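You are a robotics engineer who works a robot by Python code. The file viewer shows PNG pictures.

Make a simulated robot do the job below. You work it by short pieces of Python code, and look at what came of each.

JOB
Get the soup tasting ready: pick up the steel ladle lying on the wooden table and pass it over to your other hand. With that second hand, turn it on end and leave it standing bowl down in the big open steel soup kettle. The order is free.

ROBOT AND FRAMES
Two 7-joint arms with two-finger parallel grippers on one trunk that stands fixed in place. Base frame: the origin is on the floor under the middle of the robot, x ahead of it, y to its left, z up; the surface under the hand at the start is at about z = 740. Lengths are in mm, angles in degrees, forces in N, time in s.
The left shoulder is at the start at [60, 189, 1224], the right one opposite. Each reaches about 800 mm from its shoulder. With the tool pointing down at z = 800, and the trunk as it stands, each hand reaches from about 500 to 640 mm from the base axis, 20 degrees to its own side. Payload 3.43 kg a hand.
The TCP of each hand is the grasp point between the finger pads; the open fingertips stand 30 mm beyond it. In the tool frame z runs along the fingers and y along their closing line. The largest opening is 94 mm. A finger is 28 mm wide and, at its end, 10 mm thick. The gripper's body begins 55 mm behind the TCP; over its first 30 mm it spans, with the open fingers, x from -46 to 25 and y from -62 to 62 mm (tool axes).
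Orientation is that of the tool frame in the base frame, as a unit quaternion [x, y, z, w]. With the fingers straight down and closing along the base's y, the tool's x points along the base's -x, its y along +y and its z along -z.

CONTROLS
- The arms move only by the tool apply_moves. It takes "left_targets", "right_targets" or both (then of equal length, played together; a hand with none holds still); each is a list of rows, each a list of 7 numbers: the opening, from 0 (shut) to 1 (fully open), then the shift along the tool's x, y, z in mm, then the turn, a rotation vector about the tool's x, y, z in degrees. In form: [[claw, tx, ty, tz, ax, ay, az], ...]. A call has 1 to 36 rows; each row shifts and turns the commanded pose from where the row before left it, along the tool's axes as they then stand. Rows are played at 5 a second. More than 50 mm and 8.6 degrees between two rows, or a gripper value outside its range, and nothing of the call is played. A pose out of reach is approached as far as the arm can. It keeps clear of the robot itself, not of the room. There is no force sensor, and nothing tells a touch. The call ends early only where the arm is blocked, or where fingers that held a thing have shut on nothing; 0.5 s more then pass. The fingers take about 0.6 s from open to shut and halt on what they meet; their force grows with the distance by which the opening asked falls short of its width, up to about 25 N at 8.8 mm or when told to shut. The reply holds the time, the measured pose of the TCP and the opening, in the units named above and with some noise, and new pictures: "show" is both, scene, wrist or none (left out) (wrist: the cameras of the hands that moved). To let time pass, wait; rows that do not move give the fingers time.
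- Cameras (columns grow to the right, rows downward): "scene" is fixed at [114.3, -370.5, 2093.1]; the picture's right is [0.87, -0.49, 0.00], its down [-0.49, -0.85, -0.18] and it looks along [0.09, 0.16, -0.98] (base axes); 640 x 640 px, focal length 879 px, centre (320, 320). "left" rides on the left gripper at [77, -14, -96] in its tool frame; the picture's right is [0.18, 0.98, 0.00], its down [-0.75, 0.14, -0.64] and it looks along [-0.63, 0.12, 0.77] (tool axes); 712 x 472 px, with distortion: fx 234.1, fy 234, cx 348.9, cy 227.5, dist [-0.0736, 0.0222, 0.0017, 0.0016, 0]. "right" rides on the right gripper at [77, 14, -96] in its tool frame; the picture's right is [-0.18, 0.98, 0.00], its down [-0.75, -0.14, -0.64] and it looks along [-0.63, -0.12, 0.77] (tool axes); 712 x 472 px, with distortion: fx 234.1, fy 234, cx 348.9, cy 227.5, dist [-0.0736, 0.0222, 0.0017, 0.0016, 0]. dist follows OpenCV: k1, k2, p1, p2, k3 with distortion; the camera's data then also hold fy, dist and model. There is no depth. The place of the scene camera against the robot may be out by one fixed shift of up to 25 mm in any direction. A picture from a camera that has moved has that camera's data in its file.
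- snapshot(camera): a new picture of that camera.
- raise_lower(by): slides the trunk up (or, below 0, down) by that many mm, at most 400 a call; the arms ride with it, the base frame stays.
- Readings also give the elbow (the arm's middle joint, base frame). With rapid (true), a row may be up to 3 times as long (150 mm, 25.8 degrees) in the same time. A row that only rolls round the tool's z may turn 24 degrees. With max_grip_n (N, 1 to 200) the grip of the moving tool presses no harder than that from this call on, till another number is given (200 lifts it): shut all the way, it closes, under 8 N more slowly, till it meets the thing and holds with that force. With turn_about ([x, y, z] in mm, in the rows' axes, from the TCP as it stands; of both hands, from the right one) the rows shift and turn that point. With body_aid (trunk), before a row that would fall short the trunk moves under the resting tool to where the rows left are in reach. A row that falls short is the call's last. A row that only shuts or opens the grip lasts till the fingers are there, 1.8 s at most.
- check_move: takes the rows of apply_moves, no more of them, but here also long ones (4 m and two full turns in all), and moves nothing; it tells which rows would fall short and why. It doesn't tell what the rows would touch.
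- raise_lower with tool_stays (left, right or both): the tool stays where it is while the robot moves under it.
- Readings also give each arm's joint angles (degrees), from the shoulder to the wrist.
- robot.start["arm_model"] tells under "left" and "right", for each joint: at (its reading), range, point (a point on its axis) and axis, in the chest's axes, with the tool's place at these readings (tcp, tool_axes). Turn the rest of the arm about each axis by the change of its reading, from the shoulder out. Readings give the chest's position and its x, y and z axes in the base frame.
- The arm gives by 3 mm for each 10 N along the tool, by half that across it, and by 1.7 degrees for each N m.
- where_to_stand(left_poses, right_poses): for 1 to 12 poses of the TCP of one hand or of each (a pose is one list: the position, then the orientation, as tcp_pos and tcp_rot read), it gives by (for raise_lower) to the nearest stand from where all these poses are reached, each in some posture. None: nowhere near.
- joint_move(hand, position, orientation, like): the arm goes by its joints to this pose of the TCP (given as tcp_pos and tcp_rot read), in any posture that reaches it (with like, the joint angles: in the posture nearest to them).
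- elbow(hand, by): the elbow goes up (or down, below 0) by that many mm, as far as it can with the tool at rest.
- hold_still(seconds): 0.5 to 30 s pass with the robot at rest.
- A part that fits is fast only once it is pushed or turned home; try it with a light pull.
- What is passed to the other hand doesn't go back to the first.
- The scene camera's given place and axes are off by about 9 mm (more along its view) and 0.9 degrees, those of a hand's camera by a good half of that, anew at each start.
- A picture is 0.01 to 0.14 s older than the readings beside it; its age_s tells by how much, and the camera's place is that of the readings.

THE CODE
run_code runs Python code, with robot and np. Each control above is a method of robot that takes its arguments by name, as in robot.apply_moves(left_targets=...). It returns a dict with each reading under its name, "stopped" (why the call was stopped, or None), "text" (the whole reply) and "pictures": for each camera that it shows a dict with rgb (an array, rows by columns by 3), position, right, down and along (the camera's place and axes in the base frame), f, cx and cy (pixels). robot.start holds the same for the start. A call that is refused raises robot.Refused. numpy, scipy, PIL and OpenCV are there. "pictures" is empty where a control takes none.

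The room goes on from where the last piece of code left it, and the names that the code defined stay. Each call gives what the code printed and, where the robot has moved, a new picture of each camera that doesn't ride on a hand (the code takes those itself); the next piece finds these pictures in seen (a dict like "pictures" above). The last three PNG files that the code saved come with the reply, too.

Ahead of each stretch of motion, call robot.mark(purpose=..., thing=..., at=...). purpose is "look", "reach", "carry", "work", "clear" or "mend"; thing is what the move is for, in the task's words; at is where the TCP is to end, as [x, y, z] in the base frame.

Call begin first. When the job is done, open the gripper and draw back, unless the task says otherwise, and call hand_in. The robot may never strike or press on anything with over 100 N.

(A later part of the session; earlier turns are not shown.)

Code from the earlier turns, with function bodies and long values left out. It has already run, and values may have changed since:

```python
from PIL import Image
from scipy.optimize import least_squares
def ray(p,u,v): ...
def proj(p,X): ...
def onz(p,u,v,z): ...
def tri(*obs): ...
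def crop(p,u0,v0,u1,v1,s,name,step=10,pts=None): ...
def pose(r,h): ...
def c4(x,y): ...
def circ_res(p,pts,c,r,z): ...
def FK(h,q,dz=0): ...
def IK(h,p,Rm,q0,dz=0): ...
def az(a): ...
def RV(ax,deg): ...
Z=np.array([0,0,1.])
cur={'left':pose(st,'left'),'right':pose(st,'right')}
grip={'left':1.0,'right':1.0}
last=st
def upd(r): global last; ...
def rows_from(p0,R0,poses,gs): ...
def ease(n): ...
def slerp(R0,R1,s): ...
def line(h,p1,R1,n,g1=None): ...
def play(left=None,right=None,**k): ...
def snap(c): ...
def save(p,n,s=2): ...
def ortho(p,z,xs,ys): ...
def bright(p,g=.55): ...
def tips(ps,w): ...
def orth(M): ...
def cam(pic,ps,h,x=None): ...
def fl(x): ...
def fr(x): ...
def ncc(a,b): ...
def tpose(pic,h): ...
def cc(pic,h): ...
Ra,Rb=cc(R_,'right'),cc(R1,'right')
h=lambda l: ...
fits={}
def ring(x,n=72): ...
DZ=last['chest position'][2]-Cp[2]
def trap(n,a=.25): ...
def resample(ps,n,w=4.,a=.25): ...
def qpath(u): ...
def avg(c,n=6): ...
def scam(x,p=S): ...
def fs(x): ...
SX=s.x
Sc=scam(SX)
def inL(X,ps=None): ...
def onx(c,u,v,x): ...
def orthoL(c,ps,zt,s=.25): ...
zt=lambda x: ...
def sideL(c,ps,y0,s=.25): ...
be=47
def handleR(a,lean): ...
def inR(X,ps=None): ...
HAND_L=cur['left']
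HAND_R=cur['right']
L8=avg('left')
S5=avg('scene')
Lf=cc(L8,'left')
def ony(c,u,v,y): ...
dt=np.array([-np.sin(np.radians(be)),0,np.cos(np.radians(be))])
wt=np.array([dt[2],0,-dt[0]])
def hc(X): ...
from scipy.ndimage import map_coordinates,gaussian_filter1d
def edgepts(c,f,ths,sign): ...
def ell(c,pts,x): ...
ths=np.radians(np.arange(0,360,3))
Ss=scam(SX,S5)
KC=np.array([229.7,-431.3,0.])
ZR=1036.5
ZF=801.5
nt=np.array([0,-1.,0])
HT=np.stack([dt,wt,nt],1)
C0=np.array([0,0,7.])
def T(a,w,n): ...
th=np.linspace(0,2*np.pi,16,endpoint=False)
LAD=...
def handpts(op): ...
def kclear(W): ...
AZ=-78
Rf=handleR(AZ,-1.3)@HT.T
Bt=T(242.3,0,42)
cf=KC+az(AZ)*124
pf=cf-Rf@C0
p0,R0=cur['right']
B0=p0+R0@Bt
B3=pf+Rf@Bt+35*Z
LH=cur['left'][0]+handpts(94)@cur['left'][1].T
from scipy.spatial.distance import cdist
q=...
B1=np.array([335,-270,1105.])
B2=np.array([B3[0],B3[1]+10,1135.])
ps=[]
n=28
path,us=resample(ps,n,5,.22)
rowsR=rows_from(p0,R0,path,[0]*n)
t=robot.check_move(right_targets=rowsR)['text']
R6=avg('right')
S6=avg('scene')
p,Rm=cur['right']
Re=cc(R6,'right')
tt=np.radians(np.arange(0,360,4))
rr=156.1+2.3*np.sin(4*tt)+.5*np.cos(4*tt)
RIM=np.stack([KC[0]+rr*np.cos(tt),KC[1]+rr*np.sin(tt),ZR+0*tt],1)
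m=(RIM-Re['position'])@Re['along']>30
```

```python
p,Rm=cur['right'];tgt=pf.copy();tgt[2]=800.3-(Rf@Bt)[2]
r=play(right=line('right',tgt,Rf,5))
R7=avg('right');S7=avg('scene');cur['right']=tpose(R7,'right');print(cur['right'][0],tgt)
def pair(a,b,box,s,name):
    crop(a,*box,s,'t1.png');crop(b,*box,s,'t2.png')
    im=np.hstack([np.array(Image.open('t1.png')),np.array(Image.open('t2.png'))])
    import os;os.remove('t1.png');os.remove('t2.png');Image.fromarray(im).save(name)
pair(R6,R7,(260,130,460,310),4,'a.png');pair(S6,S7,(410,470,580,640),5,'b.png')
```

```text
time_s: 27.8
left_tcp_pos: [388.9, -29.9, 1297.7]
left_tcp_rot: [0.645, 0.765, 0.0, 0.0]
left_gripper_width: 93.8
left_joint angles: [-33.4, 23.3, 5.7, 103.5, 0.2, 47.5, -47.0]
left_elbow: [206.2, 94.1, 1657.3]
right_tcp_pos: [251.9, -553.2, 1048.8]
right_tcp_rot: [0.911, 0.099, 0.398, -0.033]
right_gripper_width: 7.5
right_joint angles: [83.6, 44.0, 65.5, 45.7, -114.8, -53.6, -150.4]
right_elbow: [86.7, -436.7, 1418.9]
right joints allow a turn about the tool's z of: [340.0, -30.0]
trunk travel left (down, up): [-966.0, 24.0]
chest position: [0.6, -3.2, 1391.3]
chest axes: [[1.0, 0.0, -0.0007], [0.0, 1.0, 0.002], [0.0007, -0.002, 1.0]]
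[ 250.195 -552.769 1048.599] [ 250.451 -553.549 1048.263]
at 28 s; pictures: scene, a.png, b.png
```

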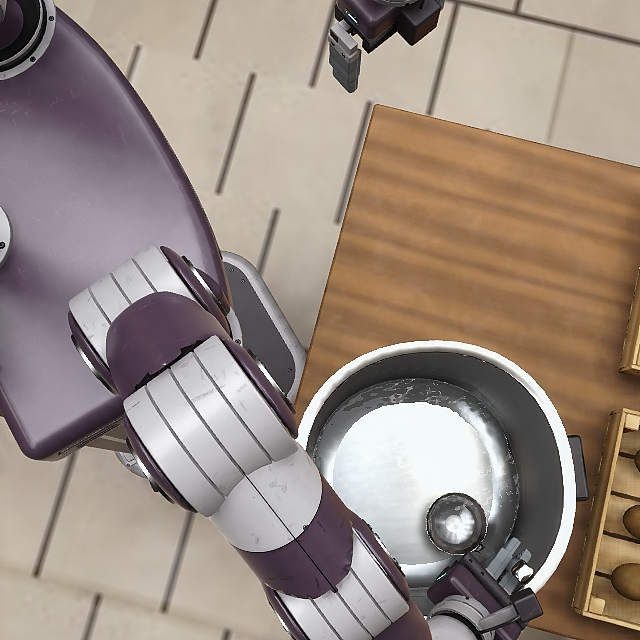

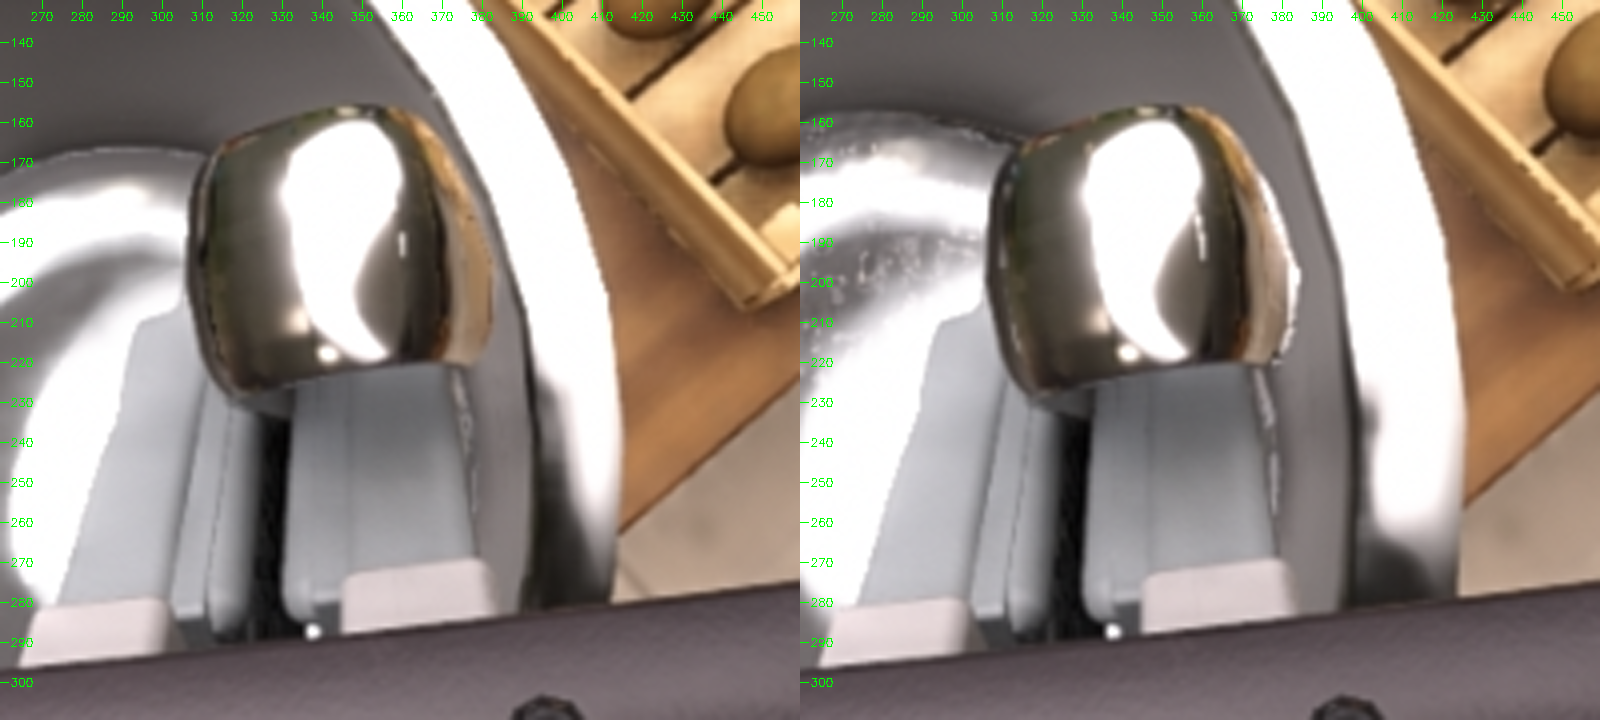

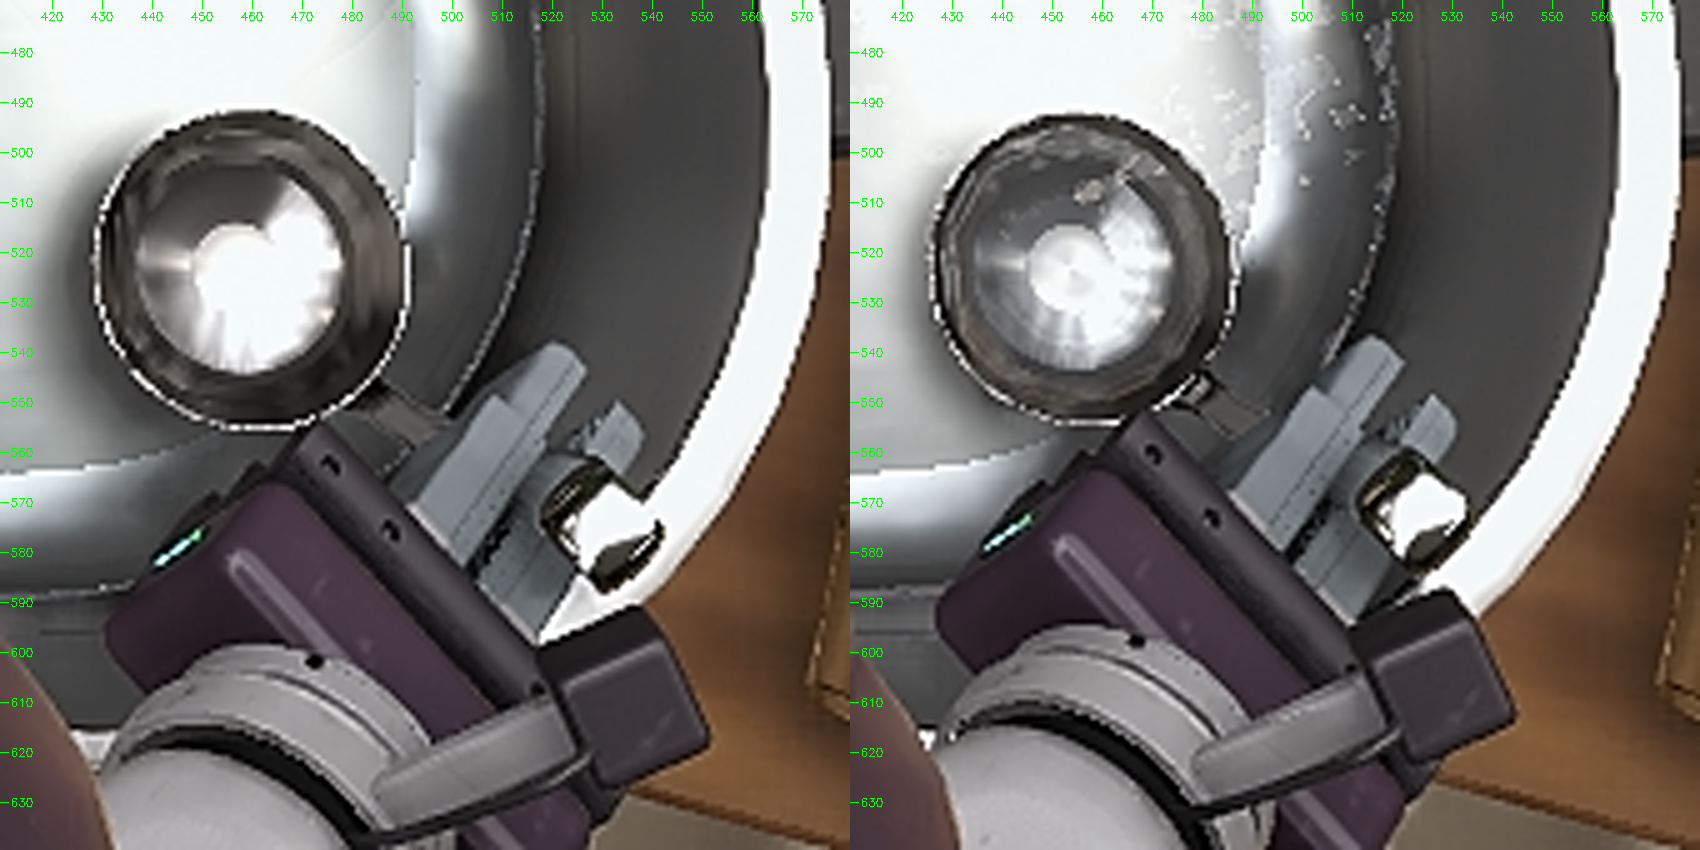

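```python
r=play(right=[[13/94,0,0,0,0,0,0]])
R8=avg('right');S8=avg('scene');cur['right']=tpose(R8,'right');print(cur['right'][0])
pair(R7,R8,(260,130,460,310),4,'a.png');pair(S7,S8,(410,470,580,640),5,'b.png')
```

```text
time_s: 28.5
left_tcp_pos: [388.8, -29.8, 1297.7]
left_tcp_rot: [0.645, 0.765, 0.0, 0.0]
left_gripper_width: 93.8
left_joint angles: [-33.4, 23.3, 5.7, 103.5, 0.2, 47.5, -46.9]
left_elbow: [206.2, 94.1, 1657.3]
right_tcp_pos: [252.0, -552.9, 1048.5]
right_tcp_rot: [0.911, 0.099, 0.398, -0.033]
right_gripper_width: 12.7
right_joint angles: [83.5, 44.1, 65.5, 45.7, -114.8, -53.5, -150.3]
right_elbow: [86.5, -437.6, 1419.3]
right joints allow a turn about the tool's z of: [340.0, -30.0]
trunk travel left (down, up): [-966.0, 24.0]
chest position: [0.5, -3.0, 1391.4]
chest axes: [[1.0, 0.0, -0.0007], [0.0, 1.0, 0.0019], [0.0007, -0.0019, 1.0]]
[ 250.416 -552.544 1048.505]
at 29 s; pictures: scene, a.png, b.png
```

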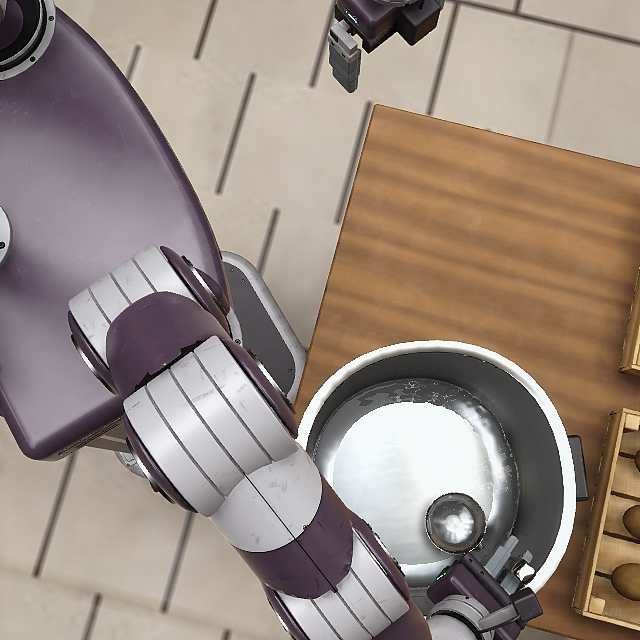

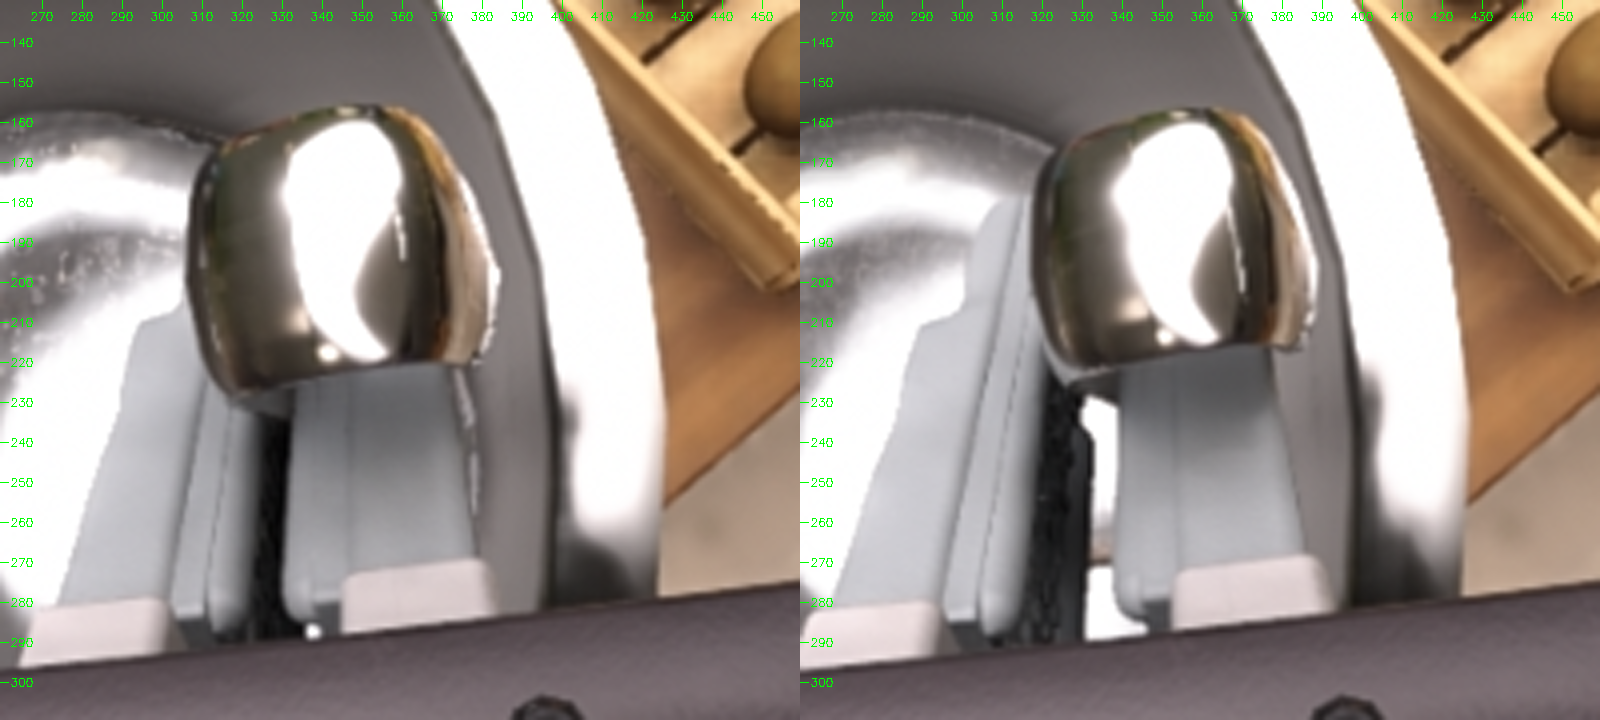

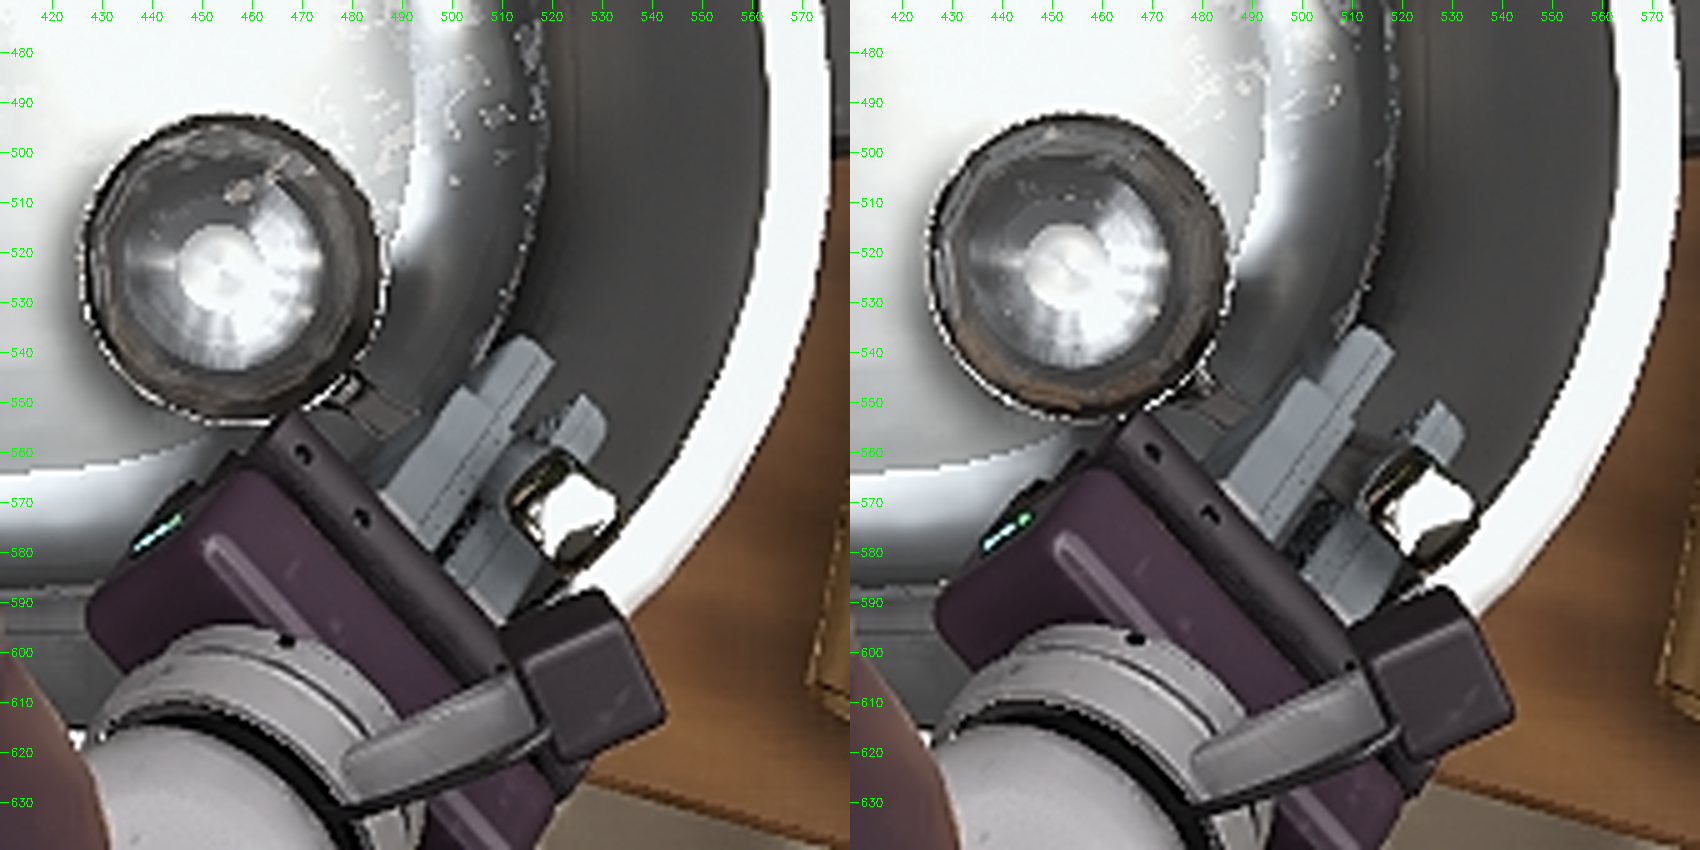

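```python
p0,R0=cur['right'];H=p0+R0@[19.5,0,-26];RREL=R0.copy()
def relpose(beta,t,dl_,out=0):
    Rm=RREL@RV([0,1,0],beta-47);return H+out*az(AZ)-Rm@[14.5+dl_,0,30-t],Rm
ss=trap(7,.35);path=[];ops=[]
for s in ss:
    b=1-(1-s)**1.6
    path.append(relpose(47-19*b,56-29*s,5-3*s*s));ops.append(13+17*s*s)
for (p,Rm),o in zip(path,ops):
    W=p+handpts(o)@Rm.T;print(p.round(1),round(o),'clear',kclear(W).round(1),'low',W[:,2].min().round(1))
rowsR=rows_from(p0,R0,path,np.array(ops)/94)
t=robot.check_move(right_targets=rowsR)['text'];assert 'every row' in t,t
robot.mark(purpose='clear',thing='steel ladle, leaning it on the kettle rim',at=[float(x) for x in path[-1][0].round()])
r=play(right=rowsR)
R9=avg('right');S9=avg('scene');cur['right']=tpose(R9,'right');print(cur['right'][0],path[-1][0])
pair(R8,R9,(260,130,460,310),4,'a.png');pair(S8,S9,(410,470,580,640),5,'b.png')
```

```text
[ 248.2 -553.  1049.6] 13 clear 9.0 low 1017.8
[ 243.1 -554.  1052.9] 14 clear 8.3 low 1020.4
[ 238.  -555.  1057.7] 16 clear 9.3 low 1024.6
[ 234.1 -555.7 1063.2] 19 clear 11.8 low 1029.7
[ 231.3 -556.2 1068.9] 23 clear 9.4 low 1035.2
[ 229.6 -556.5 1073.6] 28 clear 8.0 low 1039.8
[ 229.  -556.6 1075.4] 30 clear 8.3 low 1041.6
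time_s: 30.8
left_tcp_pos: [389.0, -30.0, 1297.7]
left_tcp_rot: [0.645, 0.765, 0.0, 0.0]
left_gripper_width: 93.8
left_joint angles: [-33.4, 23.3, 5.7, 103.5, 0.2, 47.5, -46.9]
left_elbow: [206.2, 94.1, 1657.3]
right_tcp_pos: [230.1, -557.2, 1074.6]
right_tcp_rot: [0.964, 0.102, 0.244, -0.015]
right_gripper_width: 30.6
right_joint angles: [79.0, 30.2, 64.2, 58.7, -129.3, -37.7, -134.9]
right_elbow: [105.9, -421.0, 1481.2]
right joints allow a turn about the tool's z of: [330.0, -50.0]
trunk travel left (down, up): [-966.0, 24.0]
chest position: [0.7, -3.1, 1391.3]
chest axes: [[1.0, 0.0, -0.0008], [0.0, 1.0, 0.0019], [0.0008, -0.0019, 1.0]]
[ 229.7   -556.882 1075.389] [ 229.039 -556.572 1075.352]
at 31 s; pictures: scene, a.png, b.png
```

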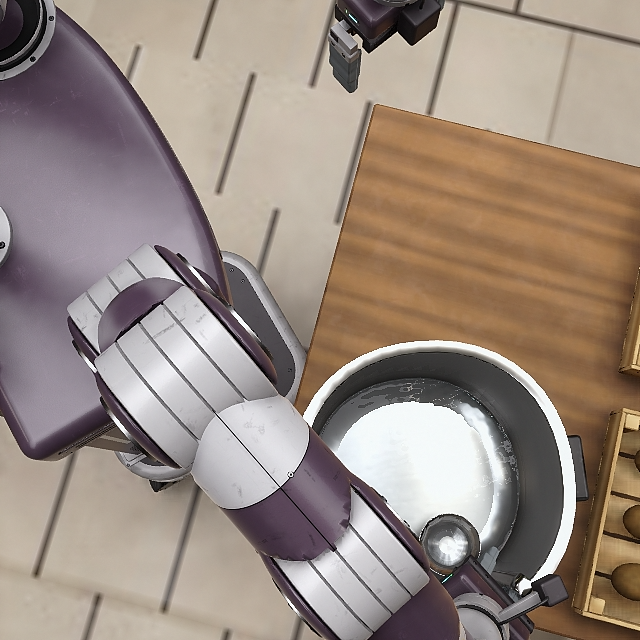

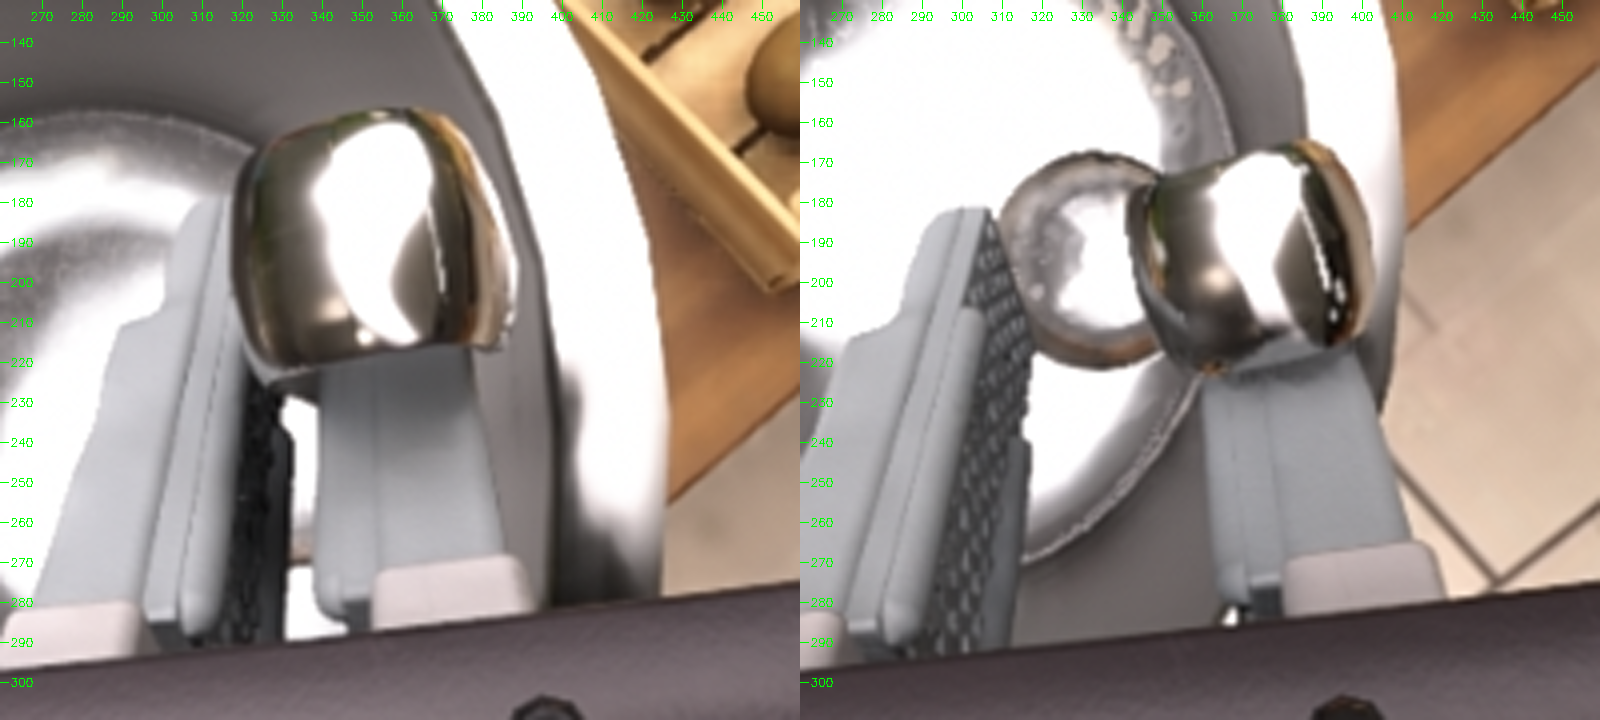

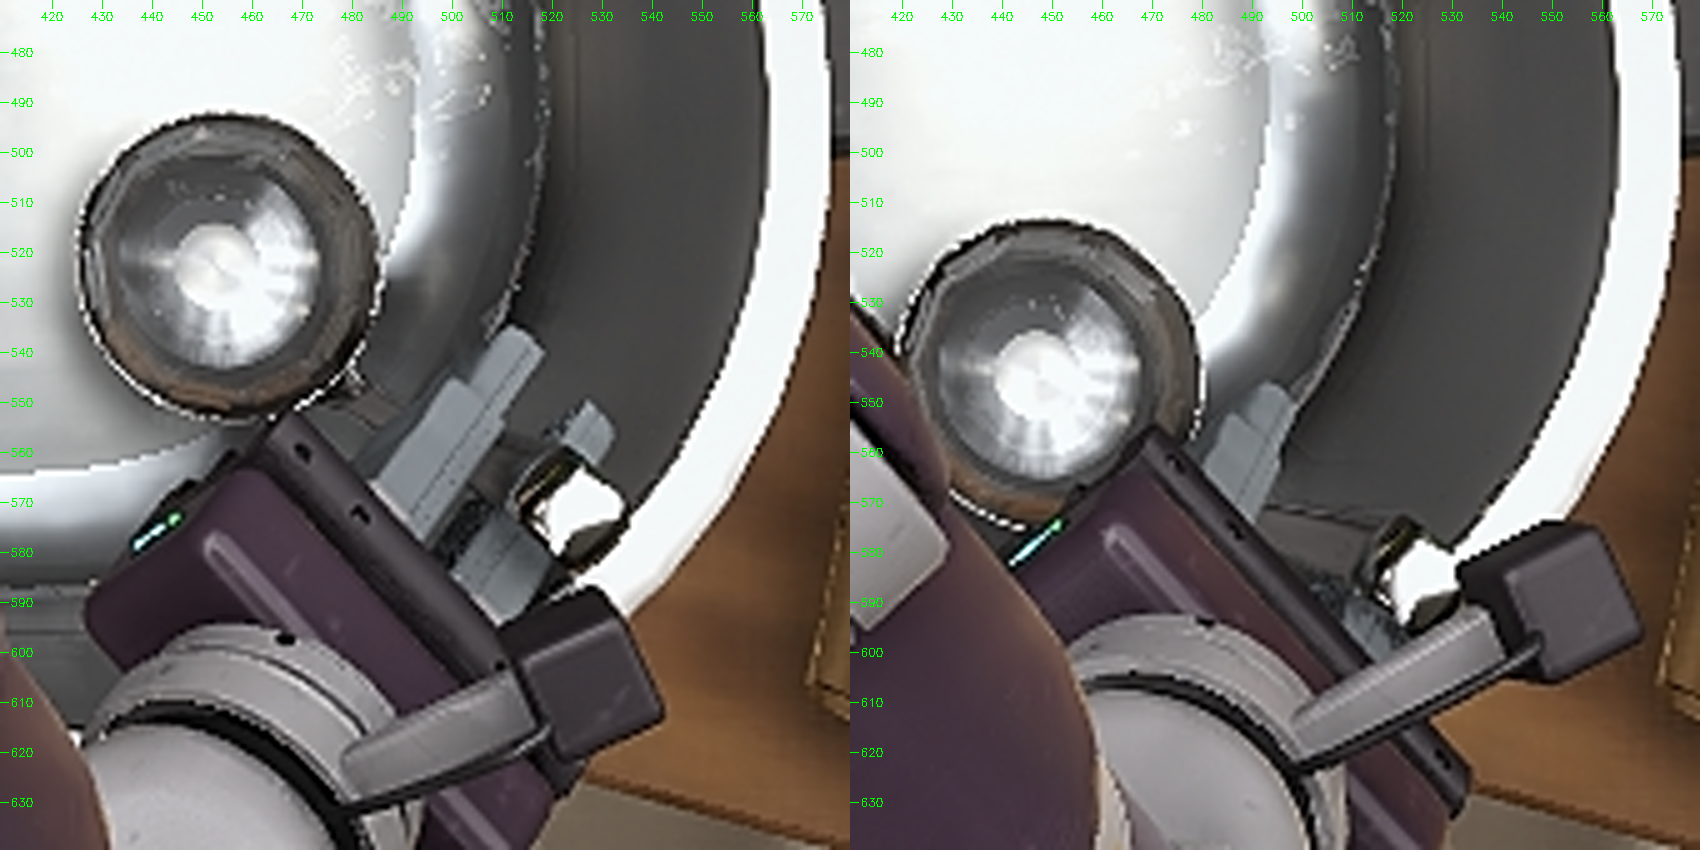

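```python
Rg9=cc(R9,'right');Rg8=cc(R8,'right');Rg7=cc(R7,'right');Rg6=cc(R6,'right')
def kf(X): q=X-KC;return np.array([q@az(AZ+90),q@az(AZ),q[2]])
def hookpos(c,uv,wpx):
    o,dd=ray(c,*uv);return o+dd*(25.8*234/wpx)
for nm,c,uv,wpx,suv in[('7',Rg7,(345,192),78,(522,572.5)),('8',Rg8,(353,190),71,(523.5,571.5)),('9',Rg9,(372,193),60.5,(523,584))]:
    X=hookpos(c,uv,wpx);X2,e=tri((c,*uv),(Sc,*suv));print(nm,kf(X),inR(X,tpose({'7':R7,'8':R8,'9':R9}[nm],'right')),kf(X2),e)
crop(R9,295,150,415,240,12,'a.png',5);crop(S9,405,500,495,590,11,'b.png',5)
X,e=tri((Rg9,335.5,194.3),(Sc,448.5,544));print('bowl rim centre',kf(X),e)
for z in(836,843):print(kf(onz(Sc,455.3,523,z)),kf(onz(Sc,448.5,544,z)))
save(R9,'c.png')
```

```text
7 [  -0.719  133.953 1093.762] [ 35.988  11.789 -27.277] [  -2.016  133.667 1095.499] [0.9, 0.9]
8 [   2.006  136.099 1086.23 ] [ 32.18   13.917 -20.407] [   0.668  135.702 1088.116] [0.9, 0.9]
9 [ -10.632  143.069 1094.228] [22.428 20.568 -8.817] [ -10.524  142.974 1093.808] [0.2, 0.2]
bowl rim centre [-23.219  94.465 828.117] [1.8, 1.8]
[  1.394  80.017 836.   ] [-25.347  94.007 836.   ]
[  0.826  79.099 843.   ] [-25.766  93.011 843.   ]
at 31 s; pictures: a.png, b.png, c.png
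```

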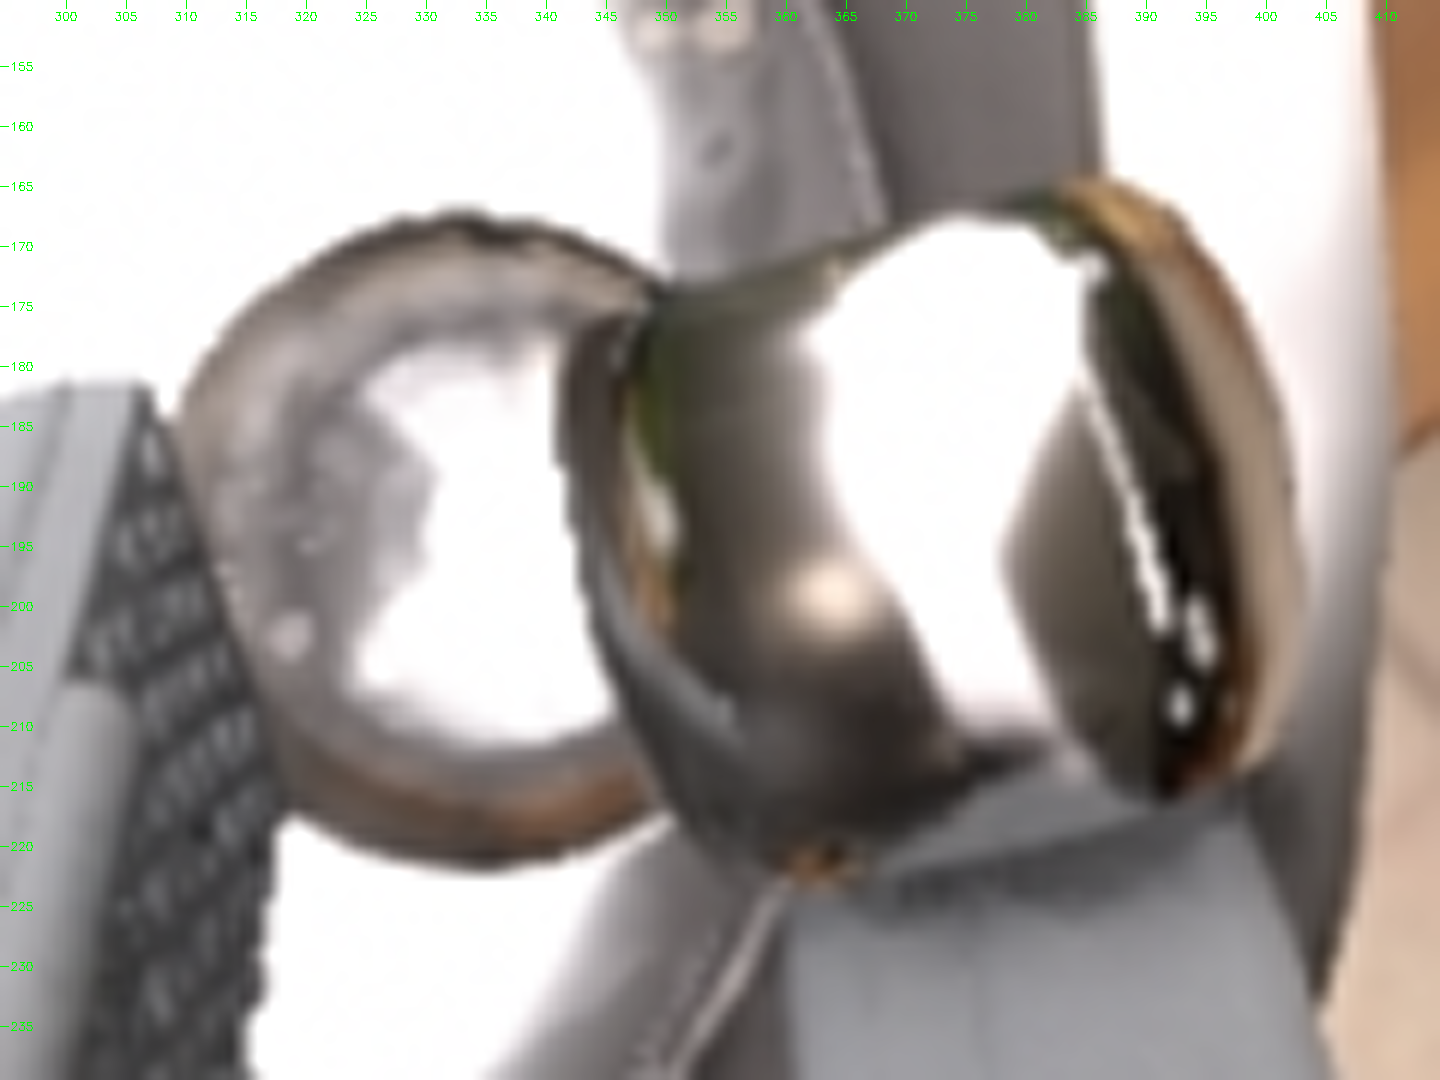

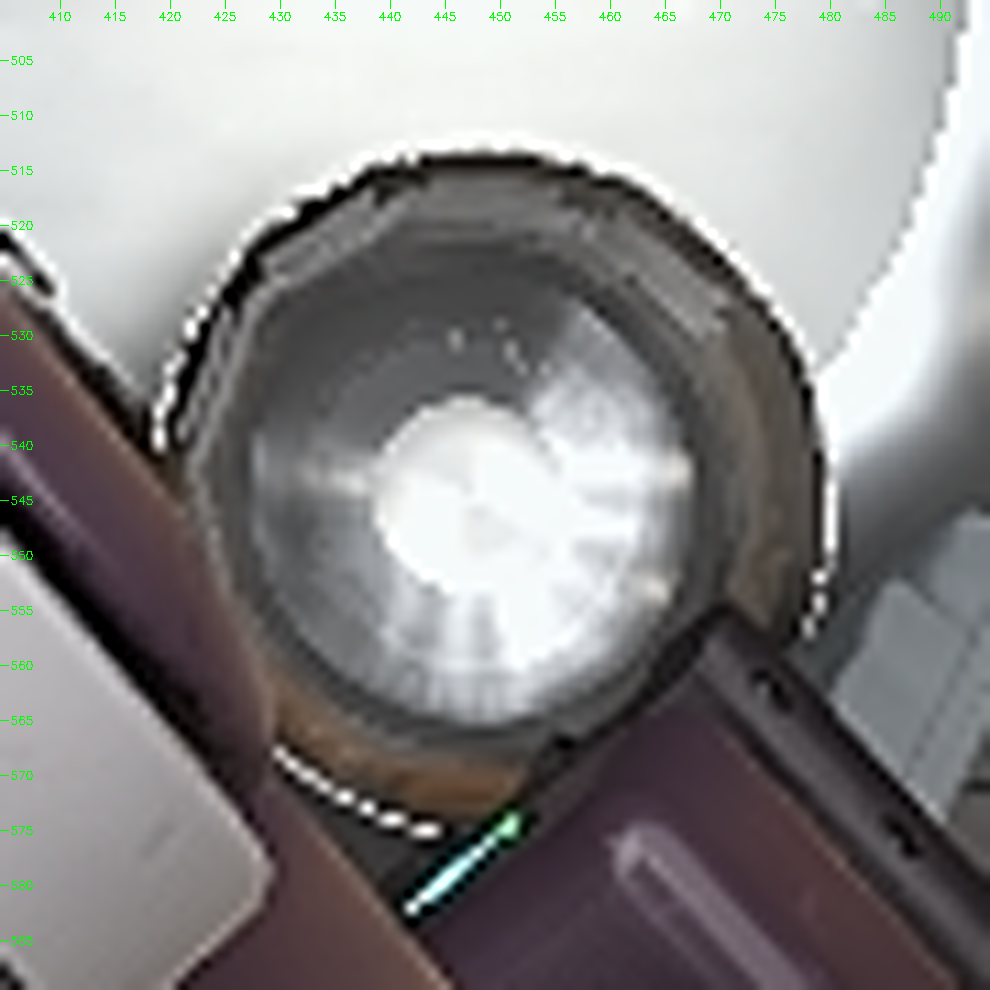

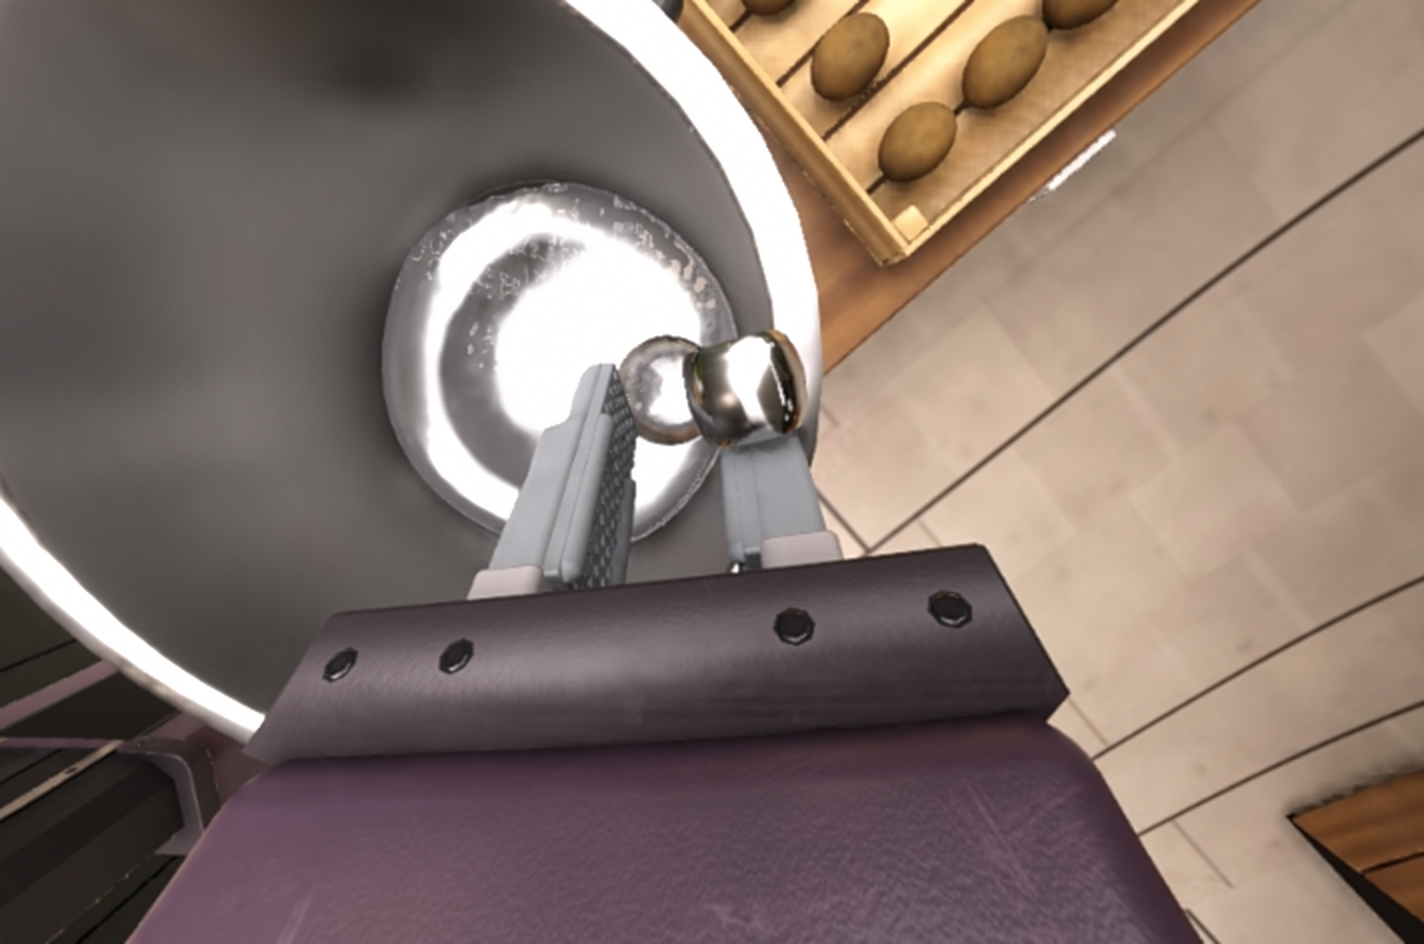

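```python
p0,R0=cur['right'];Kt=np.array([14.5,0,-17]);K=p0+R0@Kt;wv=az(AZ+90);ov=az(AZ)
def kp(dbeta,dw,dz,lean=0):
    Rm=RV(np.cross(Z,ov),lean)@R0@RV([0,1,0],-dbeta);return K+dw*wv+dz*Z-Rm@Kt,Rm
keys=[(1.5,0,-2,30.6),(5,0,-5.5,30.6),(10,0,-7.5,30.6),(14.5,0,-8,30.6),(17.3,-.5,-7.5,37),(18,-1.5,-6,47),(18,-2.5,-5,58),(18,-3,-4.5,68)]
path=[kp(*k[:3]) for k in keys];q=np.array(last['right_joint angles'])
for (p,Rm),k in zip(path,keys):
    W=p+handpts(k[3])@Rm.T;q,e=IK('right',p,Rm,q,DZ);print(kf(p).round(1),kclear(W).round(1),W[:,2].min().round(1),q.round(),round(e,1))
rowsR=rows_from(p0,R0,path,[grip['right'] if k[3]<31 else k[3]/94 for k in keys])
print(robot.check_move(right_targets=rowsR)['text'])
```

```text
[ -26.7  122.8 1073.5] 6.4 1039.6 [  79.   31.   63.   59. -131.  -37. -133.] 0.0
[ -28.   122.8 1070.4] 4.1 1036.5 [  77.   31.   62.   60. -135.  -34. -129.] 0.0
[ -29.8  122.8 1069. ] 2.7 1035.4 [  75.   31.   60.   63. -141.  -30. -122.] 0.0
[ -31.4  122.8 1069.3] 1.7 1036.1 [  73.   32.   57.   65. -149.  -27. -113.] 0.0
[ -32.9  122.8 1070.3] 2.2 1037.4 [  72.   32.   55.   67. -154.  -26. -107.] 0.0
[ -34.1  122.8 1071.9] 4.0 1039.1 [  72.   32.   55.   67. -156.  -25. -105.] 0.0
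[ -35.1  122.8 1072.9] 4.9 1039.9 [  72.   32.   55.   68. -156.  -26. -105.] 0.0
[ -35.6  122.8 1073.4] 5.5 1040.3 [  72.   32.   55.   68. -156.  -26. -105.] 0.0
every row is in reach
at 31 s; pictures: scene
```

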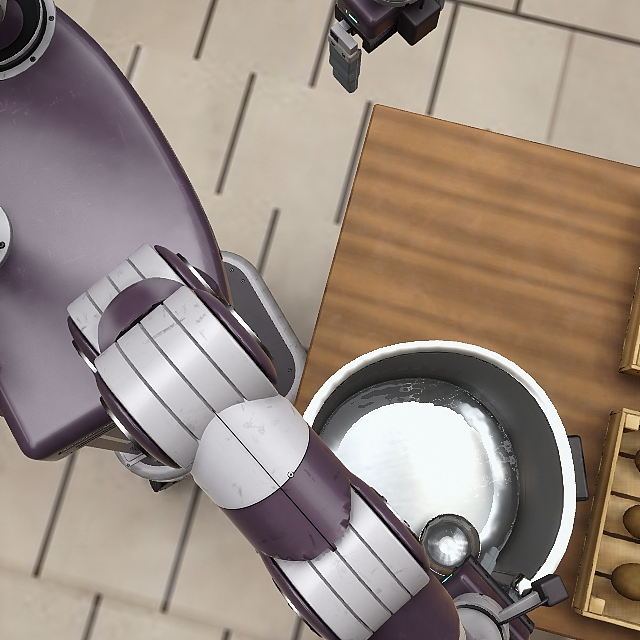

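```python
keys=[(1.5,0,-2,30.6),(5,0,-5.5,30.6),(10,0,-7,30.6),(14.5,0,-7,30.6),(17.3,-.5,-6.3,37),(18,-1.5,-5.5,47),(18,-2.5,-5,58),(18,-3,-4.5,68)]
path=[kp(*k[:3]) for k in keys]
rowsR=rows_from(p0,R0,path,[grip['right'] if k[3]<31 else k[3]/94 for k in keys])
robot.mark(purpose='mend',thing='steel ladle, its hook caught on the finger',at=[float(x) for x in path[-1][0].round()])
r=play(right=rowsR)
R10=avg('right');S10=avg('scene');cur['right']=tpose(R10,'right');print(cur['right'][0],path[-1][0])
pair(R9,R10,(260,110,480,310),4,'a.png');pair(S9,S10,(410,470,580,640),5,'b.png');save(R10,'c.png')
```

```text
time_s: 32.9
left_tcp_pos: [389.2, -31.3, 1296.4]
left_tcp_rot: [0.645, 0.765, 0.0, 0.0]
left_gripper_width: 93.8
left_joint angles: [-33.5, 23.3, 5.7, 103.5, 0.2, 47.4, -46.8]
left_elbow: [206.2, 94.1, 1657.3]
right_tcp_pos: [222.8, -558.6, 1073.3]
right_tcp_rot: [0.991, 0.103, 0.088, 0.001]
right_gripper_width: 67.7
right_joint angles: [71.4, 31.5, 53.9, 69.1, -156.0, -25.0, -105.0]
right_elbow: [139.1, -422.5, 1506.9]
right joints allow a turn about the tool's z of: [290.0, -70.0]
trunk travel left (down, up): [-966.0, 24.0]
chest position: [0.7, -2.8, 1391.3]
chest axes: [[1.0, 0.0, -0.0008], [0.0, 1.0, 0.0017], [0.0008, -0.0017, 1.0]]
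[ 222.055 -556.915 1073.214] [ 220.371 -558.782 1073.41 ]
at 33 s; pictures: scene, a.png, b.png, c.png
```

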